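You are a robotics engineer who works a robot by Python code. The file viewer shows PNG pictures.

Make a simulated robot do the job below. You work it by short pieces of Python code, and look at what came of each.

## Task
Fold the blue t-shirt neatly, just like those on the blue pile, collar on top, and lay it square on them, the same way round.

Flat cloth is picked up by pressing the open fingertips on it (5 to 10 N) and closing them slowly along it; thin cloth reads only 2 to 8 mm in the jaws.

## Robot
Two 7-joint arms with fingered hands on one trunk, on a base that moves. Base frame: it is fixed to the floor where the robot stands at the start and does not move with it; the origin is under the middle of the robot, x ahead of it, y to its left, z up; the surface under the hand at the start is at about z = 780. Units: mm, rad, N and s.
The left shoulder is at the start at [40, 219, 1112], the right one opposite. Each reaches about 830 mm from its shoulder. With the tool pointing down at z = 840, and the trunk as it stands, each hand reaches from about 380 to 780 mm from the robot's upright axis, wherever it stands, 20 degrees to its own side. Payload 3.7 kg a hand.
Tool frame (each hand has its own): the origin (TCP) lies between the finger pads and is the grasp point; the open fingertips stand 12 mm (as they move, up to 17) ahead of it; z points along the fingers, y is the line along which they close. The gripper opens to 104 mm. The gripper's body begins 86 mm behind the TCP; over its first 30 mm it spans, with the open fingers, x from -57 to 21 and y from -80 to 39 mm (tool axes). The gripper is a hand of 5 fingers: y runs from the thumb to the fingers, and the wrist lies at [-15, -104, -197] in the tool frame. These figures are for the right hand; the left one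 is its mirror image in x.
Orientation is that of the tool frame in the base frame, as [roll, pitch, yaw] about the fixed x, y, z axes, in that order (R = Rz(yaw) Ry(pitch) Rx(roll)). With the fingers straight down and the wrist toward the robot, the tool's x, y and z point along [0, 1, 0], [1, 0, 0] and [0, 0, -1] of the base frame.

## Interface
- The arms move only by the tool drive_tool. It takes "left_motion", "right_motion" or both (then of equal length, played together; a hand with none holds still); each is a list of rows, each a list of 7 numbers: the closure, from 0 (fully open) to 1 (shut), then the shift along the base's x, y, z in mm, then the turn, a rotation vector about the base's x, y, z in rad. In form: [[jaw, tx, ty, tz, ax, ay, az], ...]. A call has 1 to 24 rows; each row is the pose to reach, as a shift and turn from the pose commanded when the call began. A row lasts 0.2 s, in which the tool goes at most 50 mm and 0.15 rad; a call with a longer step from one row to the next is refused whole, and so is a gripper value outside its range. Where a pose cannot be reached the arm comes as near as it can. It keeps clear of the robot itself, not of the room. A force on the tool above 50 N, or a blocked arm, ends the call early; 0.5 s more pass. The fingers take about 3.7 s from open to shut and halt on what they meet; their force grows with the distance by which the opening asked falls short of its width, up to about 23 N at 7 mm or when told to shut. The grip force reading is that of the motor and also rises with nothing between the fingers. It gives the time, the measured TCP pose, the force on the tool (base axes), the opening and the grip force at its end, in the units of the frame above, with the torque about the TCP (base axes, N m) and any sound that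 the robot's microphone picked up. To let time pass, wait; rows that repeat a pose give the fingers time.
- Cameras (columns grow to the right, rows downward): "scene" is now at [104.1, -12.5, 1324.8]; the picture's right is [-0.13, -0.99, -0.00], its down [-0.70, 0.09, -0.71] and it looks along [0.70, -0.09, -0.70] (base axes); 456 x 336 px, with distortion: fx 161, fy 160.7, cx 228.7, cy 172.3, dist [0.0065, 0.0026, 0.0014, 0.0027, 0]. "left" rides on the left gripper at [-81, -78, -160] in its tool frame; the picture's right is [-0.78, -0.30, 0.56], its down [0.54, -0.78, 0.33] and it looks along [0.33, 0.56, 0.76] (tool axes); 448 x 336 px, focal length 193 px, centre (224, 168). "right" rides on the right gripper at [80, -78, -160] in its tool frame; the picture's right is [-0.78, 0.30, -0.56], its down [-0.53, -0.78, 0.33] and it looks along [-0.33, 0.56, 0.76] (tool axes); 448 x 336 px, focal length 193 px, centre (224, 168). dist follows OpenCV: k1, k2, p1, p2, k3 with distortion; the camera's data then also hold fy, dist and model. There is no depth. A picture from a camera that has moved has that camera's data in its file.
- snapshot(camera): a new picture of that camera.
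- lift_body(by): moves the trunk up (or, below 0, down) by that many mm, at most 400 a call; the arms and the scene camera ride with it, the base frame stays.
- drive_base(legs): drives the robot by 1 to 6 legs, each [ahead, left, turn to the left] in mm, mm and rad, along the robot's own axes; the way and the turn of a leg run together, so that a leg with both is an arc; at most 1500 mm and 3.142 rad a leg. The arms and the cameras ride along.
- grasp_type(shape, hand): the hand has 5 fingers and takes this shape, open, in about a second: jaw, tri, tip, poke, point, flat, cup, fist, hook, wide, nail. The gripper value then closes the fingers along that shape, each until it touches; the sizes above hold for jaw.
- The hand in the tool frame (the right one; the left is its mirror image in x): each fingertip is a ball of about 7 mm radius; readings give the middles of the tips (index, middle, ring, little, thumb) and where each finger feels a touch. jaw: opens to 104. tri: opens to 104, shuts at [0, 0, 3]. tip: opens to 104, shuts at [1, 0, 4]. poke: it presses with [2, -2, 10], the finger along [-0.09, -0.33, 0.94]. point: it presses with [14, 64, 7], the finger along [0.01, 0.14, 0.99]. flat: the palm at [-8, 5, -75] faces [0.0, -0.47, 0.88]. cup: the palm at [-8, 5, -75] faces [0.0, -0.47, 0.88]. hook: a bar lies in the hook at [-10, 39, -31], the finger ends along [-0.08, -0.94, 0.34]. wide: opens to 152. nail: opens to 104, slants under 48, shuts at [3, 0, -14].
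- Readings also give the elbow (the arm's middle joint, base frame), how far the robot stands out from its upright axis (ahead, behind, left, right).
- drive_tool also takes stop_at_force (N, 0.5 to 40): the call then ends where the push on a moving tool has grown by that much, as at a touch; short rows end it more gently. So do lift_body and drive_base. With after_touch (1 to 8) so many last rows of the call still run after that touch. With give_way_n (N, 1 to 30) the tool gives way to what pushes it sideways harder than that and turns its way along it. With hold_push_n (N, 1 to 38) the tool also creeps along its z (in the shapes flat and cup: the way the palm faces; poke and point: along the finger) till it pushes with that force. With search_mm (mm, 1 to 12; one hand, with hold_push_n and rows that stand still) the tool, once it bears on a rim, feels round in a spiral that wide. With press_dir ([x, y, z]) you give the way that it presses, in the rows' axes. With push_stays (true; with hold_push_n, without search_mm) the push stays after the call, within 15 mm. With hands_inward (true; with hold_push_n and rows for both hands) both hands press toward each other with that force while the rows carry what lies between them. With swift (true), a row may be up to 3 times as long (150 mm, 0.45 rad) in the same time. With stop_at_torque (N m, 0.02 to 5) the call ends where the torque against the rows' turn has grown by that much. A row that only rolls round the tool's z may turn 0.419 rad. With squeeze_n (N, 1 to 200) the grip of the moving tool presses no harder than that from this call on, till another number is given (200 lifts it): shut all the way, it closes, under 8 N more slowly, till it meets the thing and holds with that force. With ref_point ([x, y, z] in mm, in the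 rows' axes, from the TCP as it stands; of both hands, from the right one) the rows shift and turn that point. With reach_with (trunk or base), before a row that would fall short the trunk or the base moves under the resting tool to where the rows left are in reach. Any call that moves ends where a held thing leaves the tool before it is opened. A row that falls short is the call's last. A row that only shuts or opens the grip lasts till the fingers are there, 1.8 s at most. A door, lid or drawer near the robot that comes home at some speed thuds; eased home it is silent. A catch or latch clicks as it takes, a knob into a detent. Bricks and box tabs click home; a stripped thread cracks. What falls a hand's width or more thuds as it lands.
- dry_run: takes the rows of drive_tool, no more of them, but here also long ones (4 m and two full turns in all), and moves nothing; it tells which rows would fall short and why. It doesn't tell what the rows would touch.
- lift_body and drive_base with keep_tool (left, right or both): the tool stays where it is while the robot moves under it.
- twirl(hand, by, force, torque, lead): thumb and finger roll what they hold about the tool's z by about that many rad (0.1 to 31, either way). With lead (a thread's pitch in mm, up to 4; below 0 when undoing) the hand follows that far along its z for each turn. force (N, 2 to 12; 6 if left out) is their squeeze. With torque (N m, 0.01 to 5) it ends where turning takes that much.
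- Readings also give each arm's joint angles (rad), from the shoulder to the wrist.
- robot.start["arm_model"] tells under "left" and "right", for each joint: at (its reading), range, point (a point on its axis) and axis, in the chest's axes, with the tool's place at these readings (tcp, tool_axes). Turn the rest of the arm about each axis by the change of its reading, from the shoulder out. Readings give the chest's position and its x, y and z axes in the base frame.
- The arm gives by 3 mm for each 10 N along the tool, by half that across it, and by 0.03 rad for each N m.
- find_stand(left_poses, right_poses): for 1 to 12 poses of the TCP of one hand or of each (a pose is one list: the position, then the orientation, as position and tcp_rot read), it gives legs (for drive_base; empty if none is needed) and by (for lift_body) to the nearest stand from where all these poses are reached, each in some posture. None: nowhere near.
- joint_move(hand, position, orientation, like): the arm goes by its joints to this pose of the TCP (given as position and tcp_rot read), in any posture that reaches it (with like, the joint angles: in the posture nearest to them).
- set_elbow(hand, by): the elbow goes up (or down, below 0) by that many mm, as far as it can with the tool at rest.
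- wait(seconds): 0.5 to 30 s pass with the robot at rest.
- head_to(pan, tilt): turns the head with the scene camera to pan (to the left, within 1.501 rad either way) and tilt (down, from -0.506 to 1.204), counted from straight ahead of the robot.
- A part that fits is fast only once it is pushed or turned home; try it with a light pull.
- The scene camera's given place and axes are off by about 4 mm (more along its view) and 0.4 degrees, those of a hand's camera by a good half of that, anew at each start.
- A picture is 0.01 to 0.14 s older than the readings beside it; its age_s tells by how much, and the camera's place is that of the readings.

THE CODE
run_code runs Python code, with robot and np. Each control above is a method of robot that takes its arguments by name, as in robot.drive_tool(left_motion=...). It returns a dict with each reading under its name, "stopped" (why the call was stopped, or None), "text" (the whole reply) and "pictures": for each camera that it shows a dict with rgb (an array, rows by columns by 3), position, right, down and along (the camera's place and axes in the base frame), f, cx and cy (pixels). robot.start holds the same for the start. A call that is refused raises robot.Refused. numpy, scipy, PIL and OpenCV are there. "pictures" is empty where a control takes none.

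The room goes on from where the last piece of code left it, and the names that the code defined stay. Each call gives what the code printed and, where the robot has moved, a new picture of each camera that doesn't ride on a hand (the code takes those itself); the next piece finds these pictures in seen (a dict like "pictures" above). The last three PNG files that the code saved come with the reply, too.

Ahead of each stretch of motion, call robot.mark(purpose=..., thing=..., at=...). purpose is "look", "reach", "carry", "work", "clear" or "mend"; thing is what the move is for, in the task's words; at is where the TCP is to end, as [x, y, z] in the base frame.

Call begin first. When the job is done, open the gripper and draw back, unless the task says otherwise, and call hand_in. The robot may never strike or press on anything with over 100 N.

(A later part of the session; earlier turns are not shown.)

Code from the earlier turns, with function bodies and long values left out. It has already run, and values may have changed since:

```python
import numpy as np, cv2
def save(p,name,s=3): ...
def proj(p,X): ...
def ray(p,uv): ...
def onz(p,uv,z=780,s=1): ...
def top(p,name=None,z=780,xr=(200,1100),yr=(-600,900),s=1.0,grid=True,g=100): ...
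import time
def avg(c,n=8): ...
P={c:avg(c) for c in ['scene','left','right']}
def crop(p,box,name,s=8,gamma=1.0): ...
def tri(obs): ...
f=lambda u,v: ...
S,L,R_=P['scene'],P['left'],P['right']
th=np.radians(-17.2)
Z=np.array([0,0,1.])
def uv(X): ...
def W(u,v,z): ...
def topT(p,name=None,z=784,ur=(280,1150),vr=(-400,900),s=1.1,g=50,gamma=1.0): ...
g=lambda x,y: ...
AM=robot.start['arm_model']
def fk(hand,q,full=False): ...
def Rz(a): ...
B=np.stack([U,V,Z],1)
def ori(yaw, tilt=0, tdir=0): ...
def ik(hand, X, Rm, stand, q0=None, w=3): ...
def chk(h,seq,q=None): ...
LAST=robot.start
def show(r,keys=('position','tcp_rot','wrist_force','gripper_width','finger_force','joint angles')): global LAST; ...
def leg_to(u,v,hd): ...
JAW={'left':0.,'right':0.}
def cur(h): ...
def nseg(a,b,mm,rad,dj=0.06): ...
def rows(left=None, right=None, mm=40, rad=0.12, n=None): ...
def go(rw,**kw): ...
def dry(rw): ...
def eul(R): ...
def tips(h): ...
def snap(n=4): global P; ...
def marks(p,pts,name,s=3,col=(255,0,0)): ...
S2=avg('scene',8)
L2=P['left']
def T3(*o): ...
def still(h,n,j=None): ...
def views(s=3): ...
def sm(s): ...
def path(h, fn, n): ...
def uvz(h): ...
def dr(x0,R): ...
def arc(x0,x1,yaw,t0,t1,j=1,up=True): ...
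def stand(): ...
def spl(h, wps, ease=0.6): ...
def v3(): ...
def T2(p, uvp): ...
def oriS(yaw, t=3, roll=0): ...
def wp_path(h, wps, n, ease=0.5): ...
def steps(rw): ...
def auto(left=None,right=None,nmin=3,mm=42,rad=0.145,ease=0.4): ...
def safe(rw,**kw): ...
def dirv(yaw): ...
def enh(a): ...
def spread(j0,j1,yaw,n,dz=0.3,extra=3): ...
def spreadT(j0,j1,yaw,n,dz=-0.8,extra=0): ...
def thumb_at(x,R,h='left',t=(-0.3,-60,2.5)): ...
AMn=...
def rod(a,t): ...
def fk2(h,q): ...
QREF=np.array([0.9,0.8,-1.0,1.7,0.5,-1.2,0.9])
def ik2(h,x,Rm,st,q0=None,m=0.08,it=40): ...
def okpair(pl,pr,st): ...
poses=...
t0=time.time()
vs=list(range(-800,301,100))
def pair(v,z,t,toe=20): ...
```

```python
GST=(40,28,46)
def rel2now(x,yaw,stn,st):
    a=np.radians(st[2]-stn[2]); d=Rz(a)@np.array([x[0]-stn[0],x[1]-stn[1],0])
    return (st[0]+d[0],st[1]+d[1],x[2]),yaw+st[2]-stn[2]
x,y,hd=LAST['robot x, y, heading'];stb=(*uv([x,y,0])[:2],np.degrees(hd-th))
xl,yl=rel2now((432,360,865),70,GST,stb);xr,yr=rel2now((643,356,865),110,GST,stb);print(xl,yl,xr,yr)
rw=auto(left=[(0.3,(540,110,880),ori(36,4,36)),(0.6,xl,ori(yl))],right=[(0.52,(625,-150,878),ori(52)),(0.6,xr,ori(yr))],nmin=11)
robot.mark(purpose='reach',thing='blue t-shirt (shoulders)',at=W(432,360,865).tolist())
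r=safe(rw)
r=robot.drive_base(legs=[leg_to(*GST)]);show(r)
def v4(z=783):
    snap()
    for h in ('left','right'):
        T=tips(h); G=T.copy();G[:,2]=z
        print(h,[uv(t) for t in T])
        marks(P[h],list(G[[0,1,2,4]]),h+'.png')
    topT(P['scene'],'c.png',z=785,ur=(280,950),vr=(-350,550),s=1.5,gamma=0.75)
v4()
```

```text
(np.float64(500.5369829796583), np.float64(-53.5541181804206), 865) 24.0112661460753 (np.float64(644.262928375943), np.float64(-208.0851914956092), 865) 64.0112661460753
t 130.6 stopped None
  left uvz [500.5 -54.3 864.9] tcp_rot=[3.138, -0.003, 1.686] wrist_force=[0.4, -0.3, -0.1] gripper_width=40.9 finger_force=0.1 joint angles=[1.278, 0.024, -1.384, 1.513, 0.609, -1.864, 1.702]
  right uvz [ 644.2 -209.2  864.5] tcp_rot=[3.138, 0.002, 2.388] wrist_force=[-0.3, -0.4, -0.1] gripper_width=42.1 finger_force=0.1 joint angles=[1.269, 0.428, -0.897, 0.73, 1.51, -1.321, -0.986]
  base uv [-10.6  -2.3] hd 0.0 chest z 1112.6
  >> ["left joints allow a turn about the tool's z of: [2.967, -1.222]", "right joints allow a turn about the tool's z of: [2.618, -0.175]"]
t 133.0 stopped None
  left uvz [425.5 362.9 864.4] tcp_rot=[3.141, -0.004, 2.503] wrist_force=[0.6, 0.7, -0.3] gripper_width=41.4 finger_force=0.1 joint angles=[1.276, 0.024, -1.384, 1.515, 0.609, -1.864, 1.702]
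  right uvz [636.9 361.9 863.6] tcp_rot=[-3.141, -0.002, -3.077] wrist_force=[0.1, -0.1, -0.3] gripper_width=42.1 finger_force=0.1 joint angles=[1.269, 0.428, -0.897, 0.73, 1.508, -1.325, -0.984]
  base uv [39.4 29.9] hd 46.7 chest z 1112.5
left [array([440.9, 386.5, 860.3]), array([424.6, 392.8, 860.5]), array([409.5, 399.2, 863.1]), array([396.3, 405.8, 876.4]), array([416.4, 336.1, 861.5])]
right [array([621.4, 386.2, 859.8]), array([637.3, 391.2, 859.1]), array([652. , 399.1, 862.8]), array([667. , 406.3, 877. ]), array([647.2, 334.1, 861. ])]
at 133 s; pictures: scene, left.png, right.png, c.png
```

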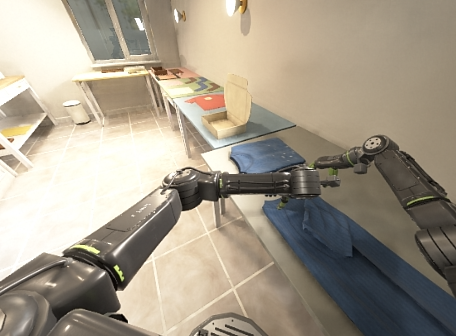

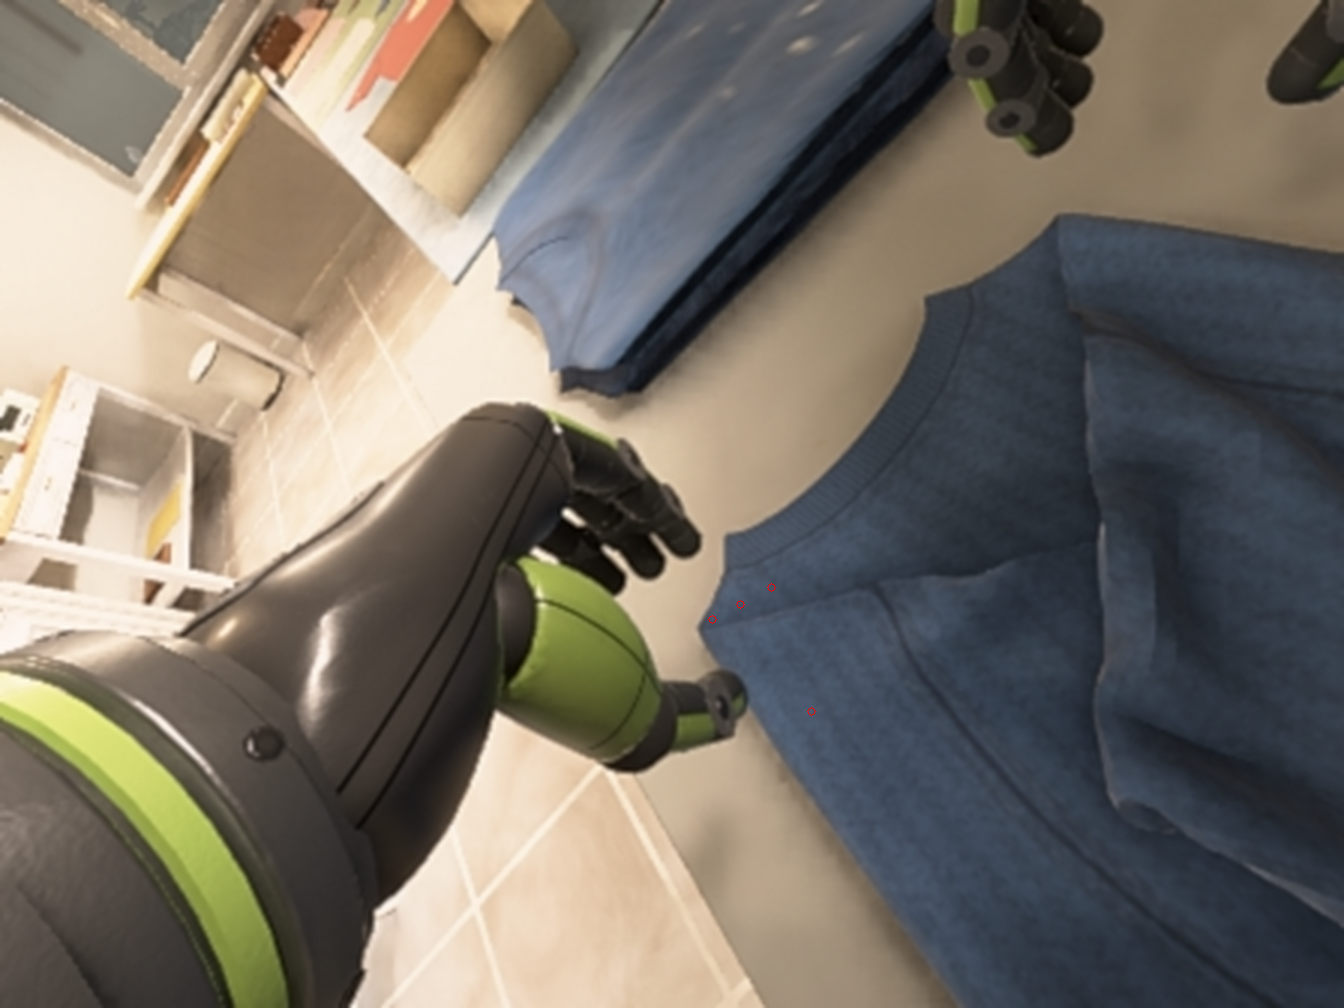

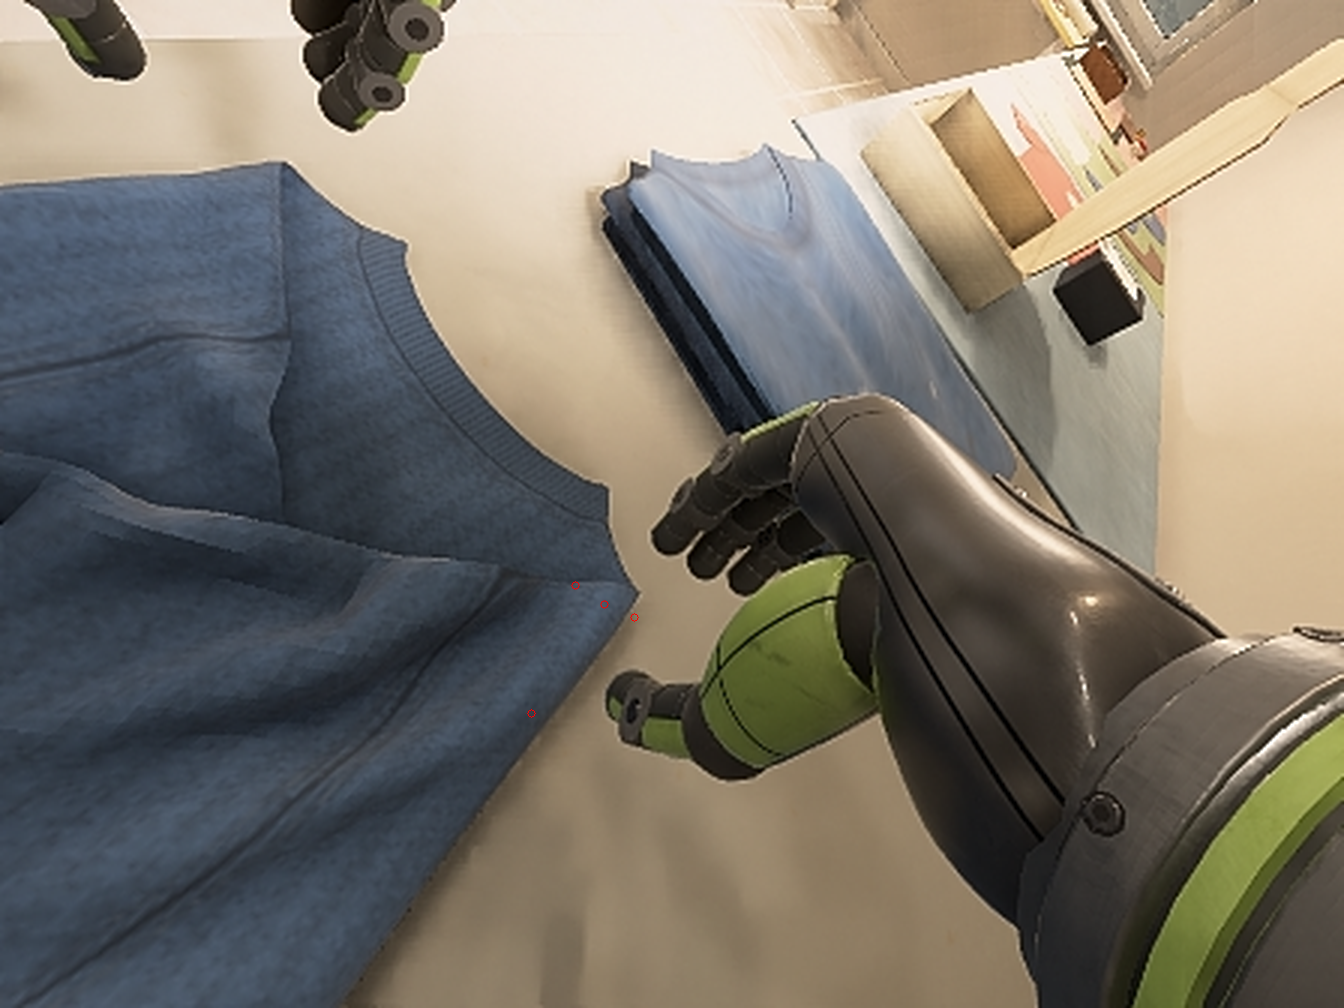

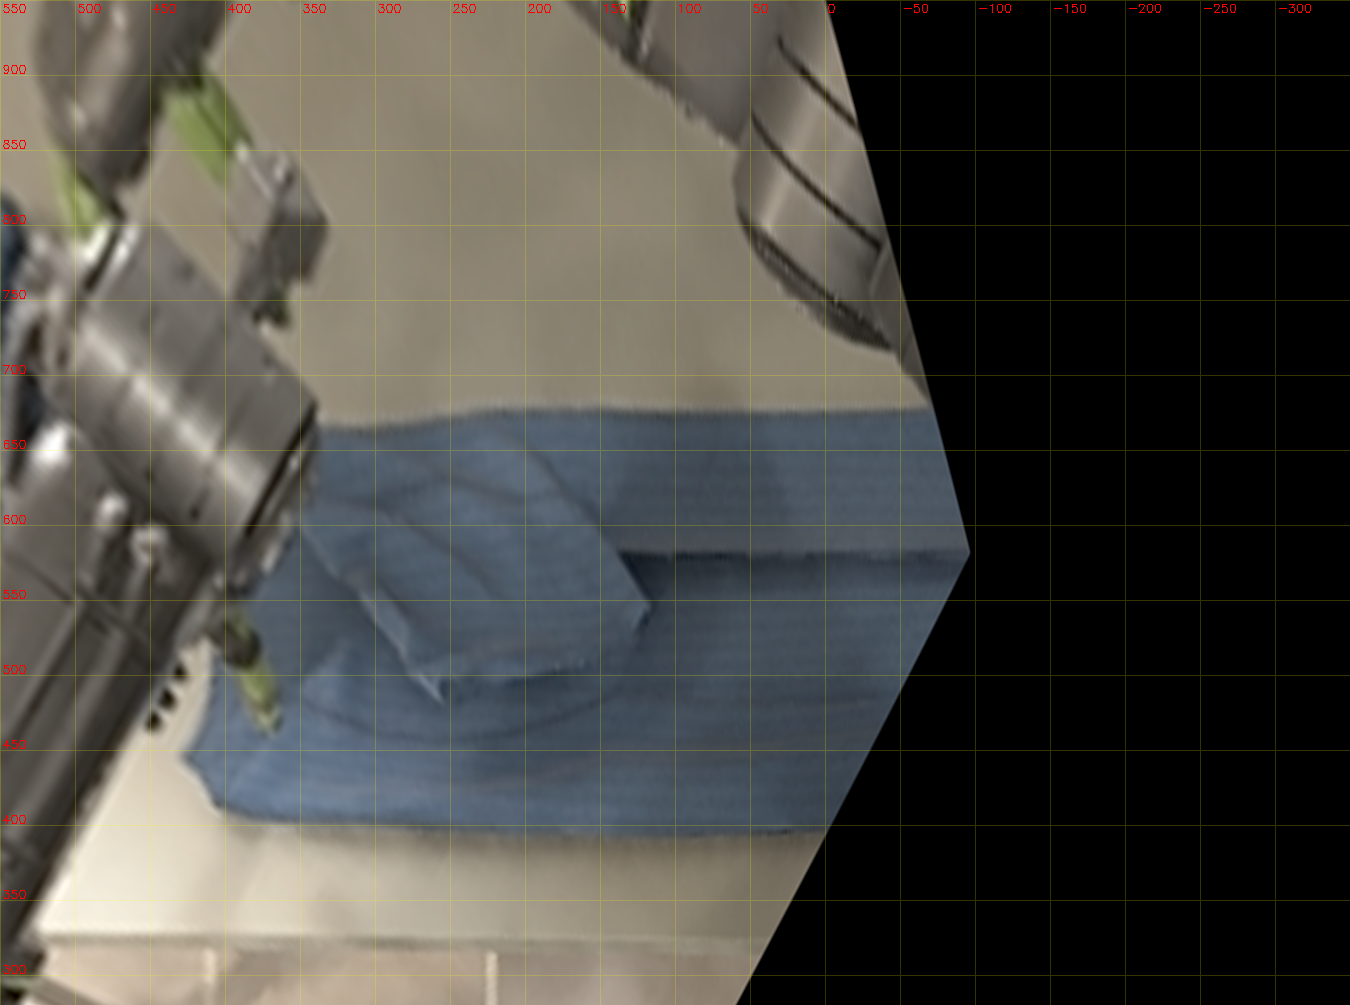

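```python
L4=avg('left',6);R4=avg('right',6);S4=avg('scene',8)
for n,a,b in [('near corner',(700,628),(283,163)),('near neck',(726,536),(407,243)),('far neck',(924,298),(608,486)),('far corner',(1058,216),(638,595)),('near flap seam',(872,588),(290,336)),('far flap seam',(1072,305),(500,566)),
              ('pile R neck',(552,369),(652,150)),('pile L neck',(498,288),(767,143)),('pile R sh',(612,368),(630,185)),('pile L sh',(494,233),(828,163))]:
    print(n,T3((L4,a),(R4,b)))
topT(R4,'a.png',z=815,ur=(380,860),vr=(450,900),s=2.2)
topT(L4,'b.png',z=815,ur=(380,860),vr=(450,900),s=2.2)
topT(S4,'c.png',z=815,ur=(380,860),vr=(450,900),s=2.2)
```

```text
near corner (array([404.8, 399. , 792.8]), [array([-1.7, -1.8]), array([-2.6,  1.3])])
near neck (array([441.9, 434.5, 775. ]), [array([-1.9, -2. ]), array([-2.6,  1.5])])
far neck (array([595.6, 438. , 773.1]), [array([-2.1, -2. ]), array([-2.3,  1.5])])
far corner (array([645.8, 405.6, 781.4]), [array([-2.1, -1.7]), array([-1.9,  1.4])])
near flap seam (array([470.9, 354.6, 786.4]), [array([-2.4, -2.4]), array([-3.3,  1.5])])
far flap seam (array([592.5, 354.1, 812. ]), [array([1.6, 0.9]), array([ 1.3, -1.1])])
pile R neck (array([442.1, 621.5, 797.6]), [array([-1.5, -1.4]), array([-1.7,  1.4])])
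pile L neck (array([458.1, 772.9, 793.3]), [array([-1.7, -1.7]), array([-2. ,  1.6])])
pile R sh (array([470.9, 549.4, 814.8]), [array([-2.6, -2.8]), array([-3.2,  2.3])])
pile L sh (array([494. , 843.6, 795.4]), [array([-1.9, -2.1]), array([-2.3,  1.7])])
at 133 s; pictures: a.png, b.png, c.png
```

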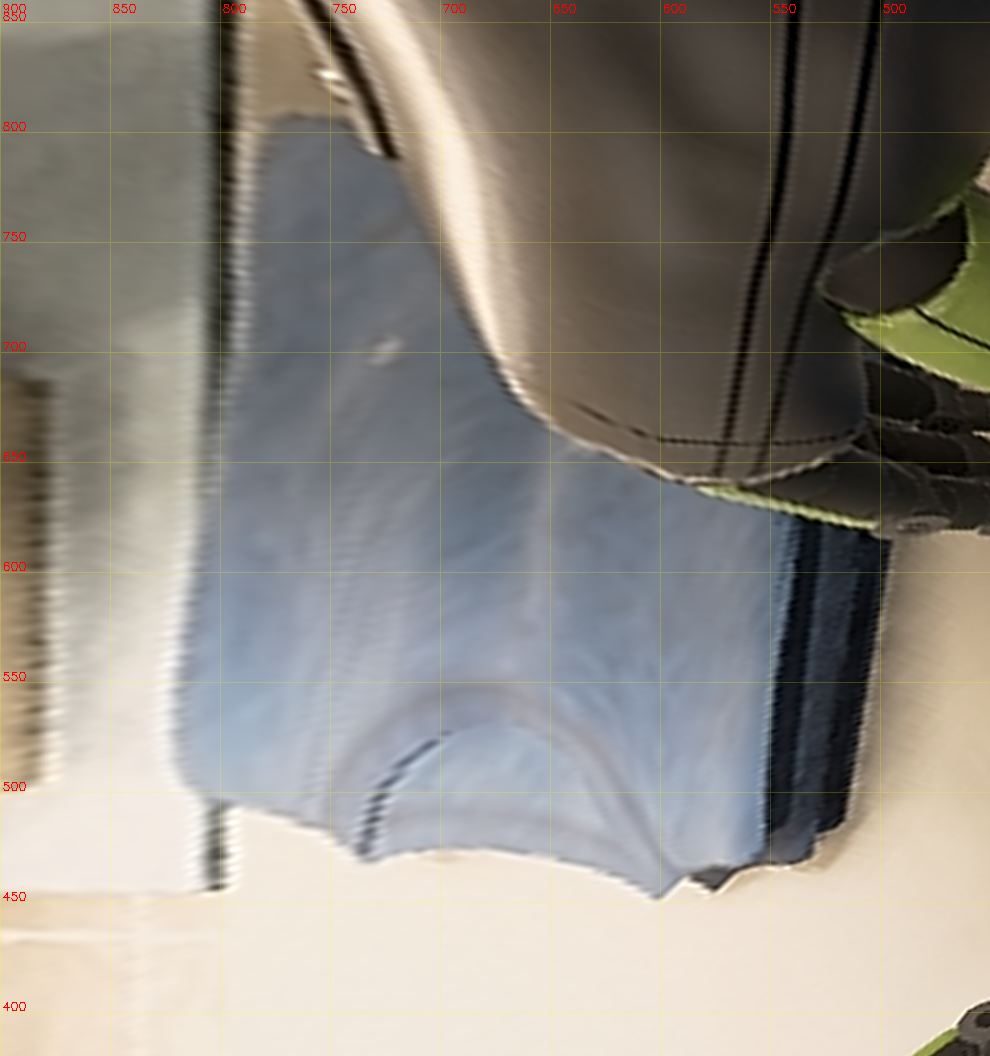

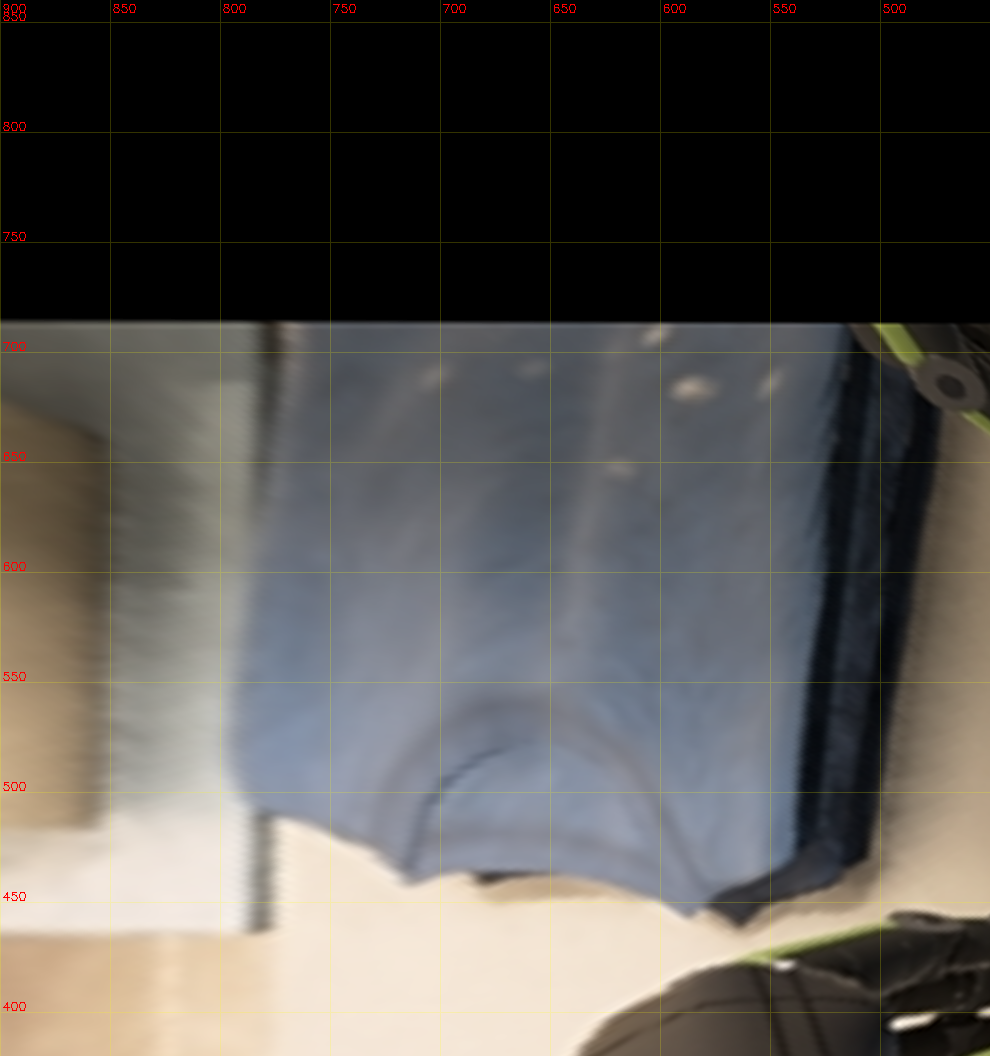

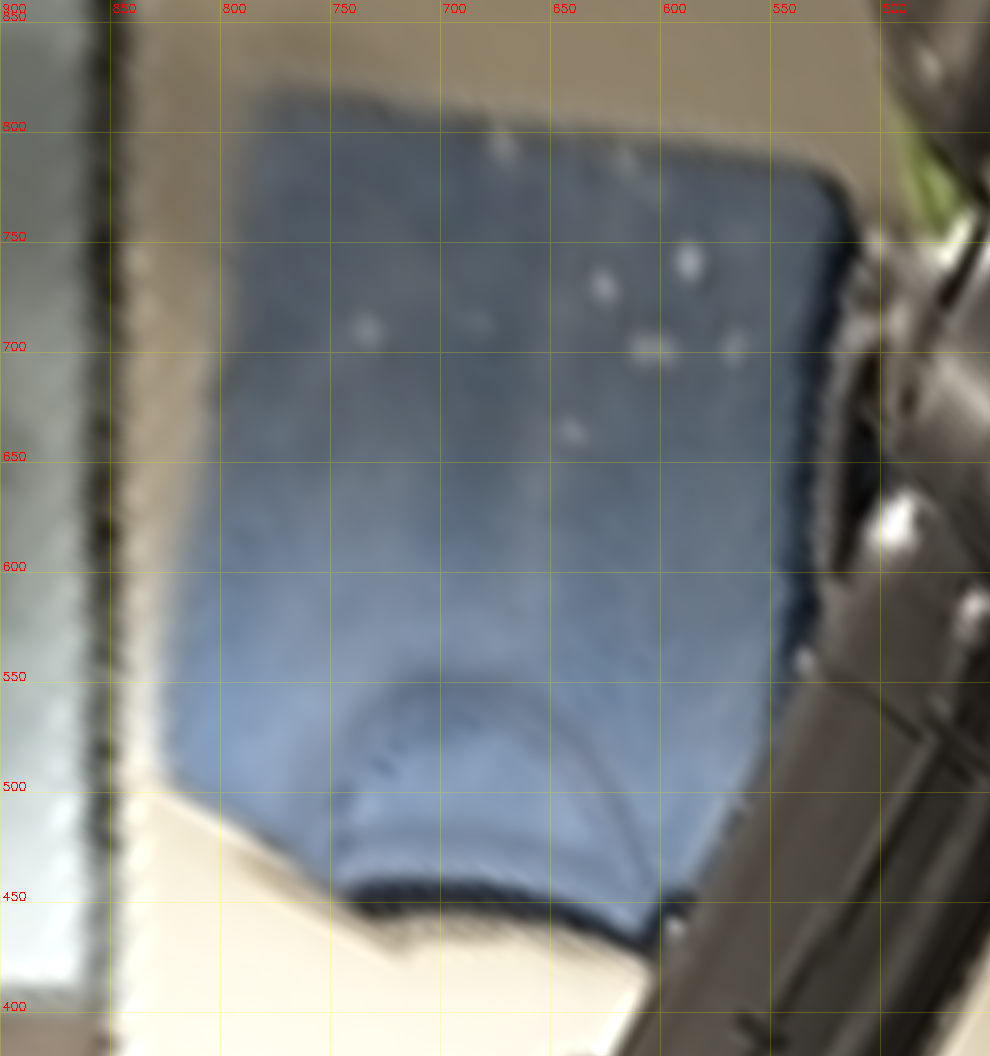

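```python
RL6=oriS(70,1);RR6=oriS(110,1.5)
robot.mark(purpose='reach',thing='blue t-shirt (shoulders)',at=W(429,361,792).tolist())
r=safe(auto(left=[(0.6,(429,361,797),RL6)],right=[(0.6,(630,363,797),RR6)],nmin=6))
r=go({'left_motion':still('left',5),'right_motion':still('right',5)},hold_push_n=7,press_dir=[0,0,-1])
def bal(h):
    F=np.array(LAST[h+'_wrist_force']);T=np.array(LAST[h+'_ft_torque']);R=cur(h)[1]
    c=np.cross(Z,T)/F[2]*1000   # centre of pressure, from the TCP
    return (R.T@c).round(0),F
print(bal('left'),bal('right'));print([uv(t) for t in tips('left')],[uv(t) for t in tips('right')])
snap();crop(P['left'],(150,120,370,290),'a.png',5,0.6);crop(P['right'],(80,120,300,290),'b.png',5,0.6)
```

```text
t 135.3 stopped None
  left uvz [428.5 360.5 797.2] tcp_rot=[3.126, 0.005, 2.494] wrist_force=[0.4, 0.3, 0.3] gripper_width=41.4 finger_force=0.1 joint angles=[1.164, 0.019, -1.461, 1.449, 0.499, -1.745, 1.735]
  right uvz [627.8 363.3 798.2] tcp_rot=[3.121, 0.002, -3.094] wrist_force=[-0.2, -0.3, 0.7] gripper_width=42.1 finger_force=0.1 joint angles=[1.148, 0.408, -0.874, 0.716, 1.494, -1.208, -1.04]
  base uv [39.4 29.9] hd 46.7 chest z 1112.7
  >> ["left joints allow a turn about the tool's z of: [2.793, -1.047]", "right joints allow a turn about the tool's z of: [2.618, -0.175]"]
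t 136.8 stopped None
  left uvz [428.8 360.5 792.3] tcp_rot=[3.129, 0.007, 2.496] wrist_force=[0.3, 0.1, 6.8] gripper_width=42.6 finger_force=0.1 joint angles=[1.155, 0.016, -1.463, 1.431, 0.494, -1.73, 1.73]
  right uvz [627.5 363.1 792.5] tcp_rot=[3.124, 0.003, -3.095] wrist_force=[0.2, -1.2, 7.5] gripper_width=40.7 finger_force=0.1 joint angles=[1.147, 0.393, -0.871, 0.682, 1.491, -1.201, -1.063]
  base uv [39.4 29.9] hd 46.7 chest z 1112.6
  >> ["left joints allow a turn about the tool's z of: [2.793, -1.047]", "right joints allow a turn about the tool's z of: [2.618, -0.175]"]
(array([ 10., -33.,  -0.]), array([0.3, 0.1, 6.8])) (array([ 10., -24.,  -0.]), array([ 0.2, -1.2,  7.5]))
[array([444.4, 384.1, 788.6]), array([428.1, 390.5, 788.6]), array([413. , 397. , 791.1]), array([399.6, 403.6, 804.2]), array([419.5, 333.8, 789. ])] [array([612.4, 387.7, 789.2]), array([628.5, 392.5, 788.5]), array([643.3, 400.1, 792.4]), array([658.5, 406.7, 806.7]), array([637.3, 335.1, 789.4])]
at 137 s; pictures: scene, a.png, b.png
```

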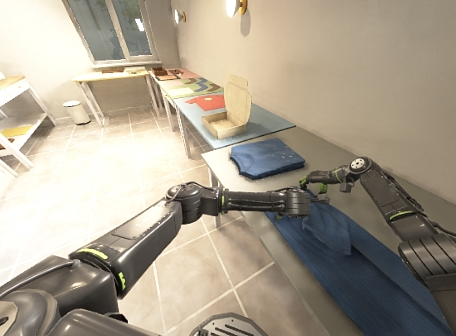

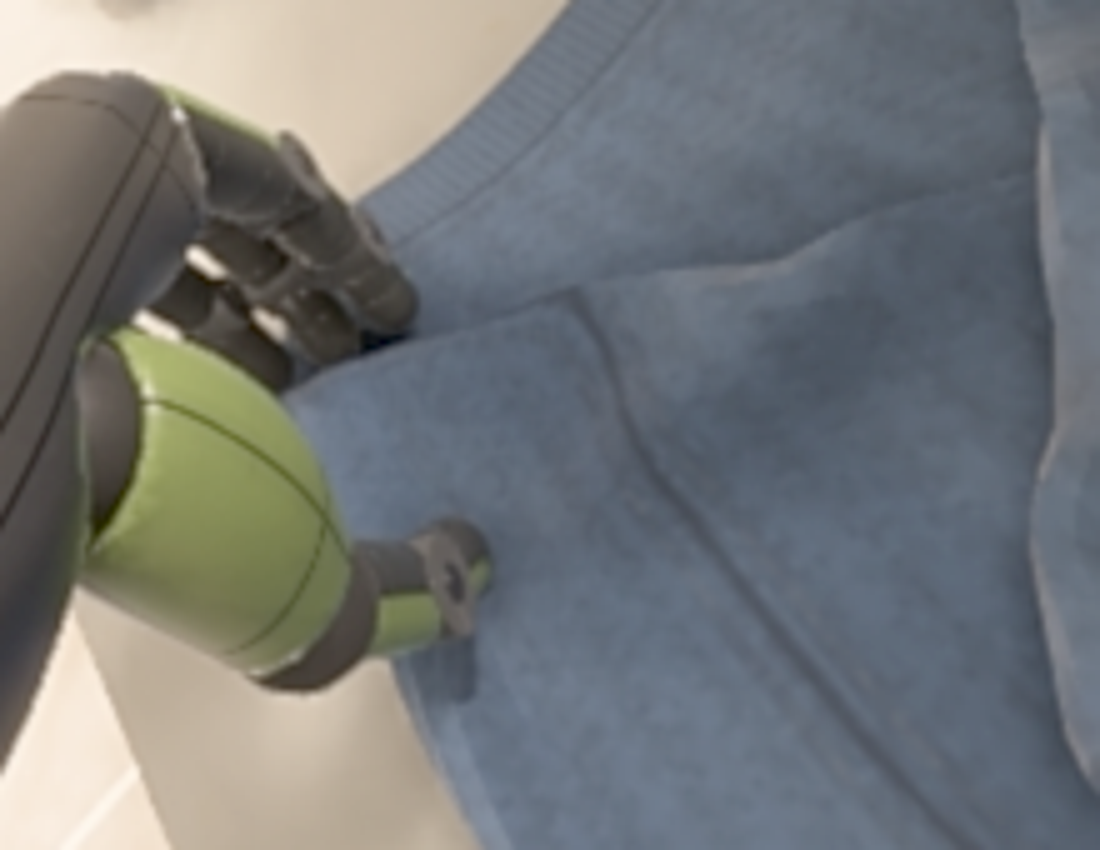

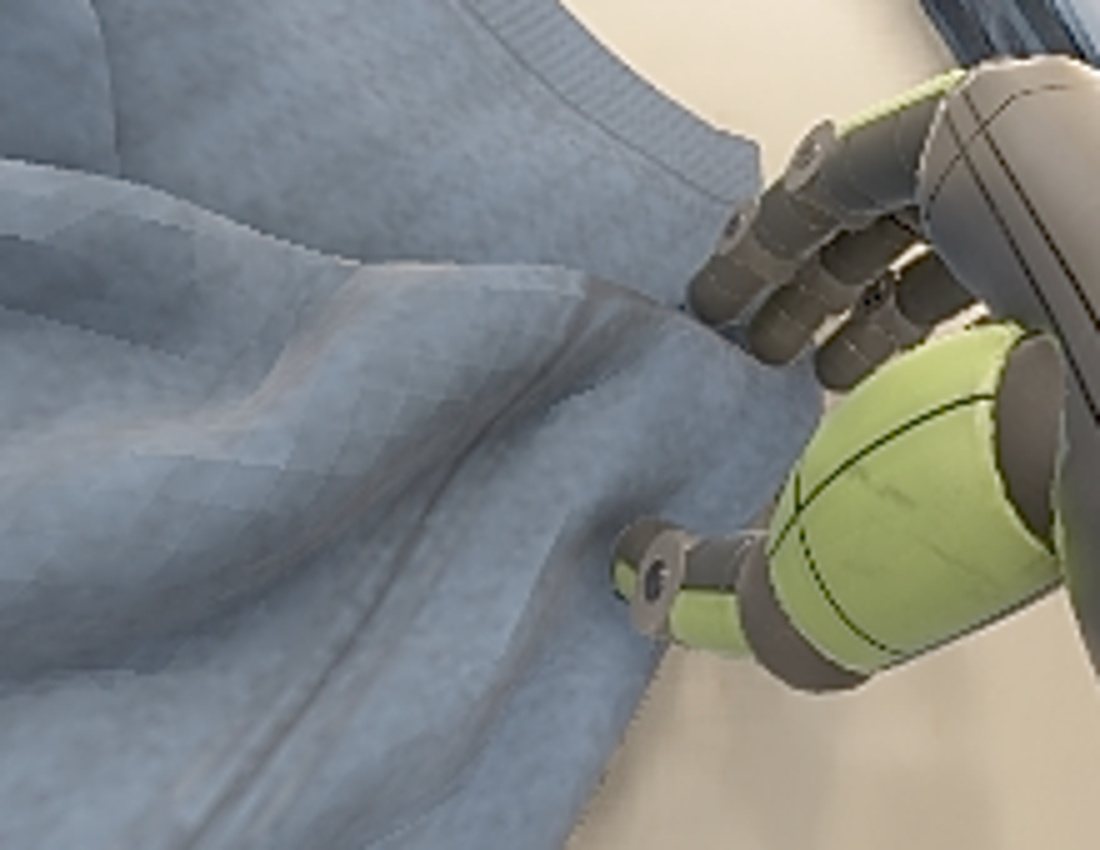

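```python
def tiltvec(yaw,deg): return (B@np.cross([0,0,-1.],dirv(yaw)))*np.radians(deg)
def tl(h,yaw,deg,n): return [[JAW[h],0,0,0,*map(float,tiltvec(yaw,deg)*min(1,(i+1)/2))] for i in range(n)]
r=go({'left_motion':tl('left',70,-1.9,4),'right_motion':tl('right',110,-1.7,4)},hold_push_n=7,press_dir=[0,0,-1])
print(bal('left'),bal('right'));print([uv(t) for t in tips('left')],[uv(t) for t in tips('right')])
```

```text
t 138.1 stopped None
  left uvz [429.1 360.9 791.9] tcp_rot=[-3.124, 0.003, 2.494] wrist_force=[-0.1, 1.0, 5.5] gripper_width=42.1 finger_force=0.0 joint angles=[1.155, 0.017, -1.447, 1.421, 0.518, -1.721, 1.71]
  right uvz [627.5 363.6 791.2] tcp_rot=[-3.134, 0.004, -3.095] wrist_force=[-0.3, -1.2, 5.7] gripper_width=42.6 finger_force=0.0 joint angles=[1.157, 0.382, -0.885, 0.67, 1.473, -1.208, -1.051]
  base uv [39.4 29.9] hd 46.7 chest z 1112.6
  >> ["left joints allow a turn about the tool's z of: [2.793, -1.047]", "right joints allow a turn about the tool's z of: [2.443, -0.175]"]
(array([ 12., -23.,   0.]), array([-0.1,  1. ,  5.5])) (array([  3., -28.,   0.]), array([-0.3, -1.2,  5.7]))
[array([444.7, 384.3, 787.3]), array([428.4, 390.8, 787.4]), array([413.4, 397.4, 789.9]), array([400.2, 404.3, 803. ]), array([419.8, 334.4, 789.5])] [array([612.5, 388.2, 787.2]), array([628.6, 392.9, 786.5]), array([643.3, 400.6, 790.4]), array([658.4, 407.5, 804.6]), array([637.4, 335.6, 788.8])]
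at 138 s; pictures: scene
```

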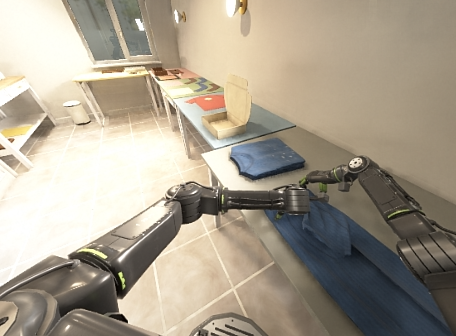

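```python
r=go({'left_motion':tl('left',70,-1.3,4),'right_motion':tl('right',110,-1.6,4)},hold_push_n=7,press_dir=[0,0,-1])
print(bal('left'),bal('right'));print([uv(t) for t in tips('left')],[uv(t) for t in tips('right')])
```

```text
t 139.4 stopped None
  left uvz [429.2 360.9 791.5] tcp_rot=[-3.107, 0.003, 2.491] wrist_force=[-0.5, 1.5, 7.8] gripper_width=41.6 finger_force=0.0 joint angles=[1.154, 0.017, -1.435, 1.41, 0.532, -1.716, 1.698]
  right uvz [627.7 364.2 791.1] tcp_rot=[-3.115, 0.005, -3.094] wrist_force=[-0.8, -1.0, 6.1] gripper_width=41.6 finger_force=0.0 joint angles=[1.169, 0.37, -0.895, 0.651, 1.463, -1.213, -1.047]
  base uv [39.4 29.9] hd 46.7 chest z 1112.6
  >> ["left joints allow a turn about the tool's z of: [2.793, -1.047]", "right joints allow a turn about the tool's z of: [2.443, -0.175]"]
(array([ -0., -17.,   1.]), array([-0.5,  1.5,  7.8])) (array([ 0., -3.,  0.]), array([-0.8, -1. ,  6.1]))
[array([444. , 385.2, 786.6]), array([428.6, 390.7, 786.5]), array([413.5, 397.5, 789. ]), array([400.5, 404.6, 802.1]), array([419.8, 334.5, 789.6])] [array([612.9, 386.7, 787.1]), array([628.7, 393.4, 785.9]), array([643.4, 401.1, 789.8]), array([658.4, 408.4, 804. ]), array([637.5, 336.1, 789.3])]
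at 139 s; pictures: scene
```

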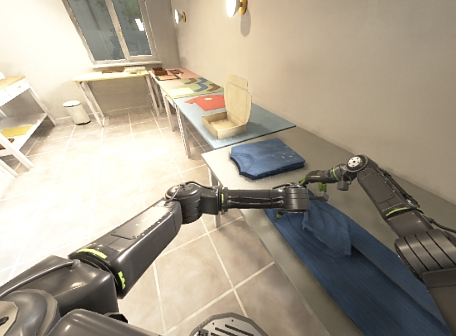

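```python
robot.mark(purpose='work',thing='blue t-shirt (pinch up the shoulders)',at=W(425,348,792).tolist())
def closing(j0,yaw,n,shift,deg=0):
    o=[[float(j0+(1-j0)*(i+1)/n),*map(float,B@dirv(yaw)*shift*(i+1)/n),*map(float,tiltvec(yaw,deg)*(i+1)/n)] for i in range(n)]
    return o+[o[-1]]*2
r=go({'left_motion':closing(0.6,70,12,-13,-0.8),'right_motion':closing(0.6,110,12,-13,-0.3)},hold_push_n=7,press_dir=[0,0,-1])
print([ (k,r[k]) for k in r if 'touch' in k or 'fingertips' in k])
snap();save(P['left'],'left.png');save(P['right'],'right.png')
```

```text
t 142.7 stopped None
  left uvz [424.7 349.7 791.2] tcp_rot=[-3.096, 0.007, 2.494] wrist_force=[0.9, 1.7, 8.9] gripper_width=5.3 finger_force=22.9 joint angles=[1.14, 0.012, -1.431, 1.44, 0.529, -1.742, 1.717]
  right uvz [630.5 353.1 790.1] tcp_rot=[-3.115, 0.002, -3.091] wrist_force=[-1.8, 2.2, 6.5] gripper_width=6.9 finger_force=23.0 joint angles=[1.15, 0.405, -0.887, 0.695, 1.466, -1.225, -1.044]
  base uv [39.4 29.9] hd 46.7 chest z 1112.8
  >> ["left joints allow a turn about the tool's z of: [2.793, -1.047]", "right joints allow a turn about the tool's z of: [2.618, -0.175]"]
[('left_fingertips', [[-7.6, 10.9, 4.3], [11.1, 8.8, 2.9], [27.2, 5.3, -0.7], [41.8, 8.2, -11.7], [-1.4, -2.8, -0.3]]), ('right_fingertips', [[4.5, 10.8, 3.6], [-10.1, 8.6, 2.2], [-28.5, 7.0, 0.6], [-43.0, 7.5, -12.0], [0.9, -3.9, -0.6]])]
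at 143 s; pictures: scene, left.png, right.png
```

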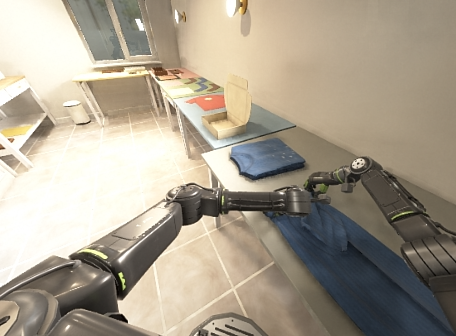

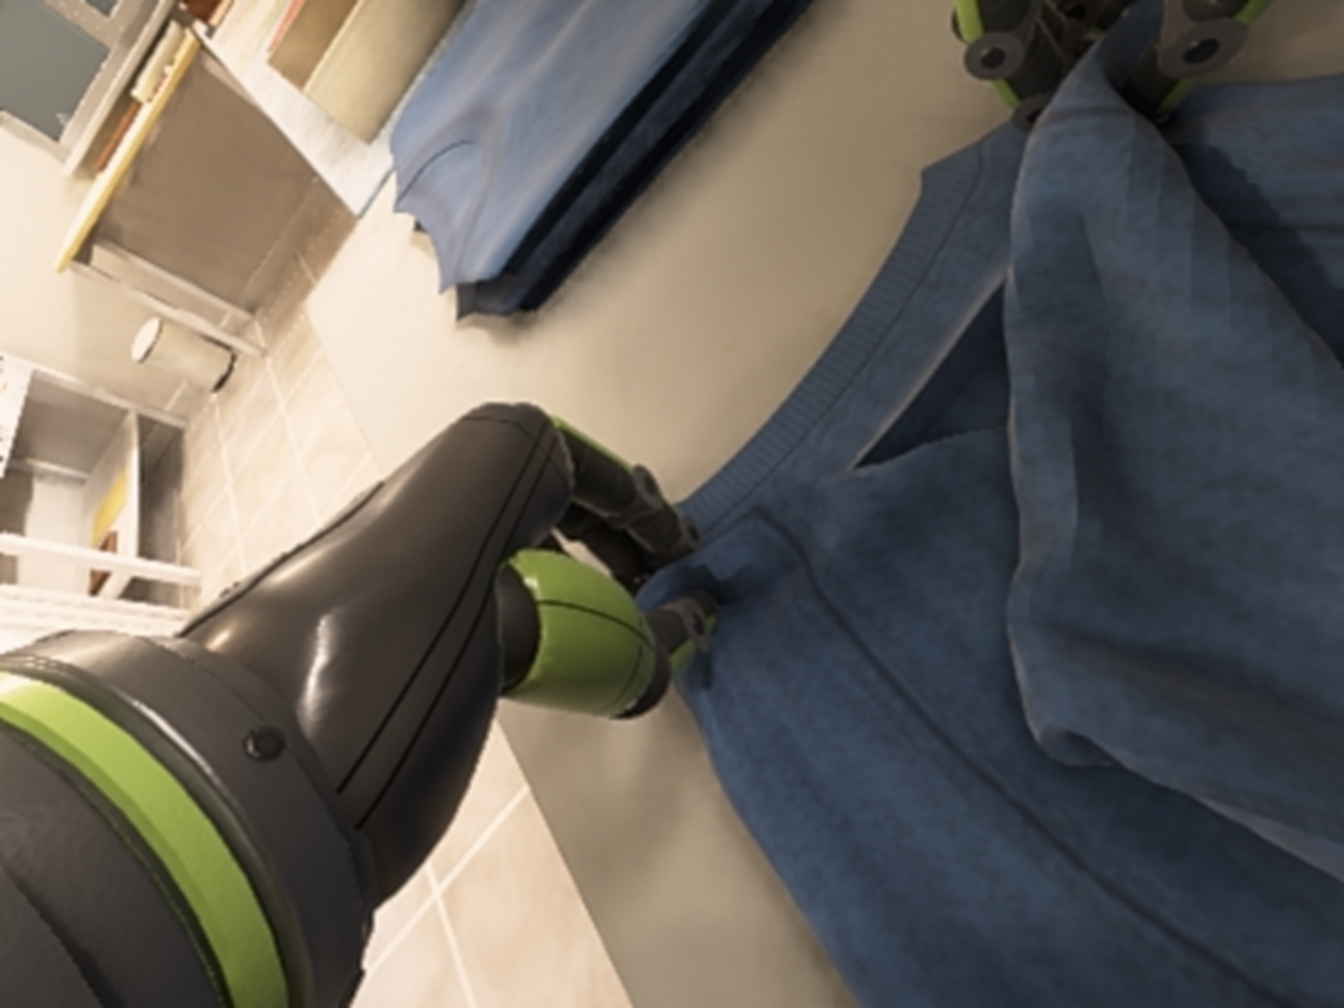

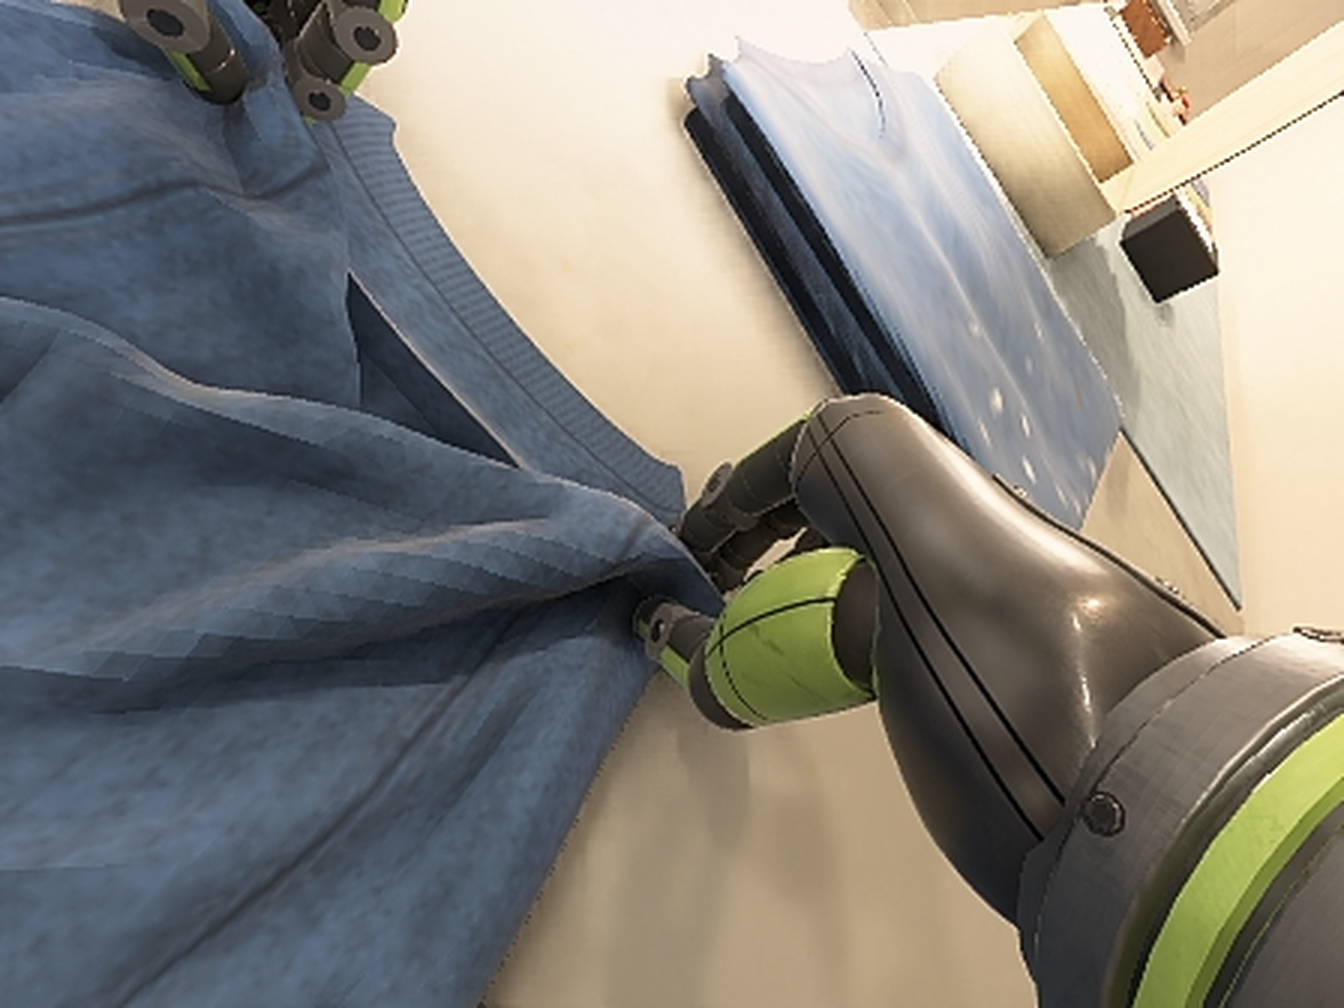

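```python
def PL(u,v,z,t,j=1): return (j,(u,v,z),ori(70,t,90))
def PR(u,v,z,t,j=1): return (j,(u,v,z),ori(110,t,90))
rw=auto(left=[PL(425,338,830,2),PL(426,306,888,8),PL(428,262,938,14)],right=[PR(630.5,341,830,2),PR(631.5,309,888,8),PR(633.5,265,938,14)],nmin=12)
robot.mark(purpose='work',thing='blue t-shirt (fold the collar end onto the hem)',at=W(440,-205,830).tolist())
r=safe(rw)
views()
```

```text
t 146.3 stopped None
  left uvz [427.4 259.9 933.7] tcp_rot=[2.918, -0.087, 2.497] wrist_force=[1.5, 0.0, -1.0] gripper_width=4.4 finger_force=23.1 joint angles=[1.628, -0.276, -1.644, 1.508, 0.916, -2.016, 2.012]
  right uvz [634.9 262.4 933.1] tcp_rot=[2.924, 0.084, -3.101] wrist_force=[-0.7, -0.1, -0.6] gripper_width=0.9 finger_force=23.2 joint angles=[1.03, 0.845, -0.667, 1.342, 1.681, -1.279, -0.866]
  base uv [39.4 29.9] hd 46.7 chest z 1112.8
  >> ["left joints allow a turn about the tool's z of: [3.316, -0.349]", "right joints allow a turn about the tool's z of: [3.84, -1.222]"]
at 146 s; pictures: scene, scene.png, left.png, right.png
```

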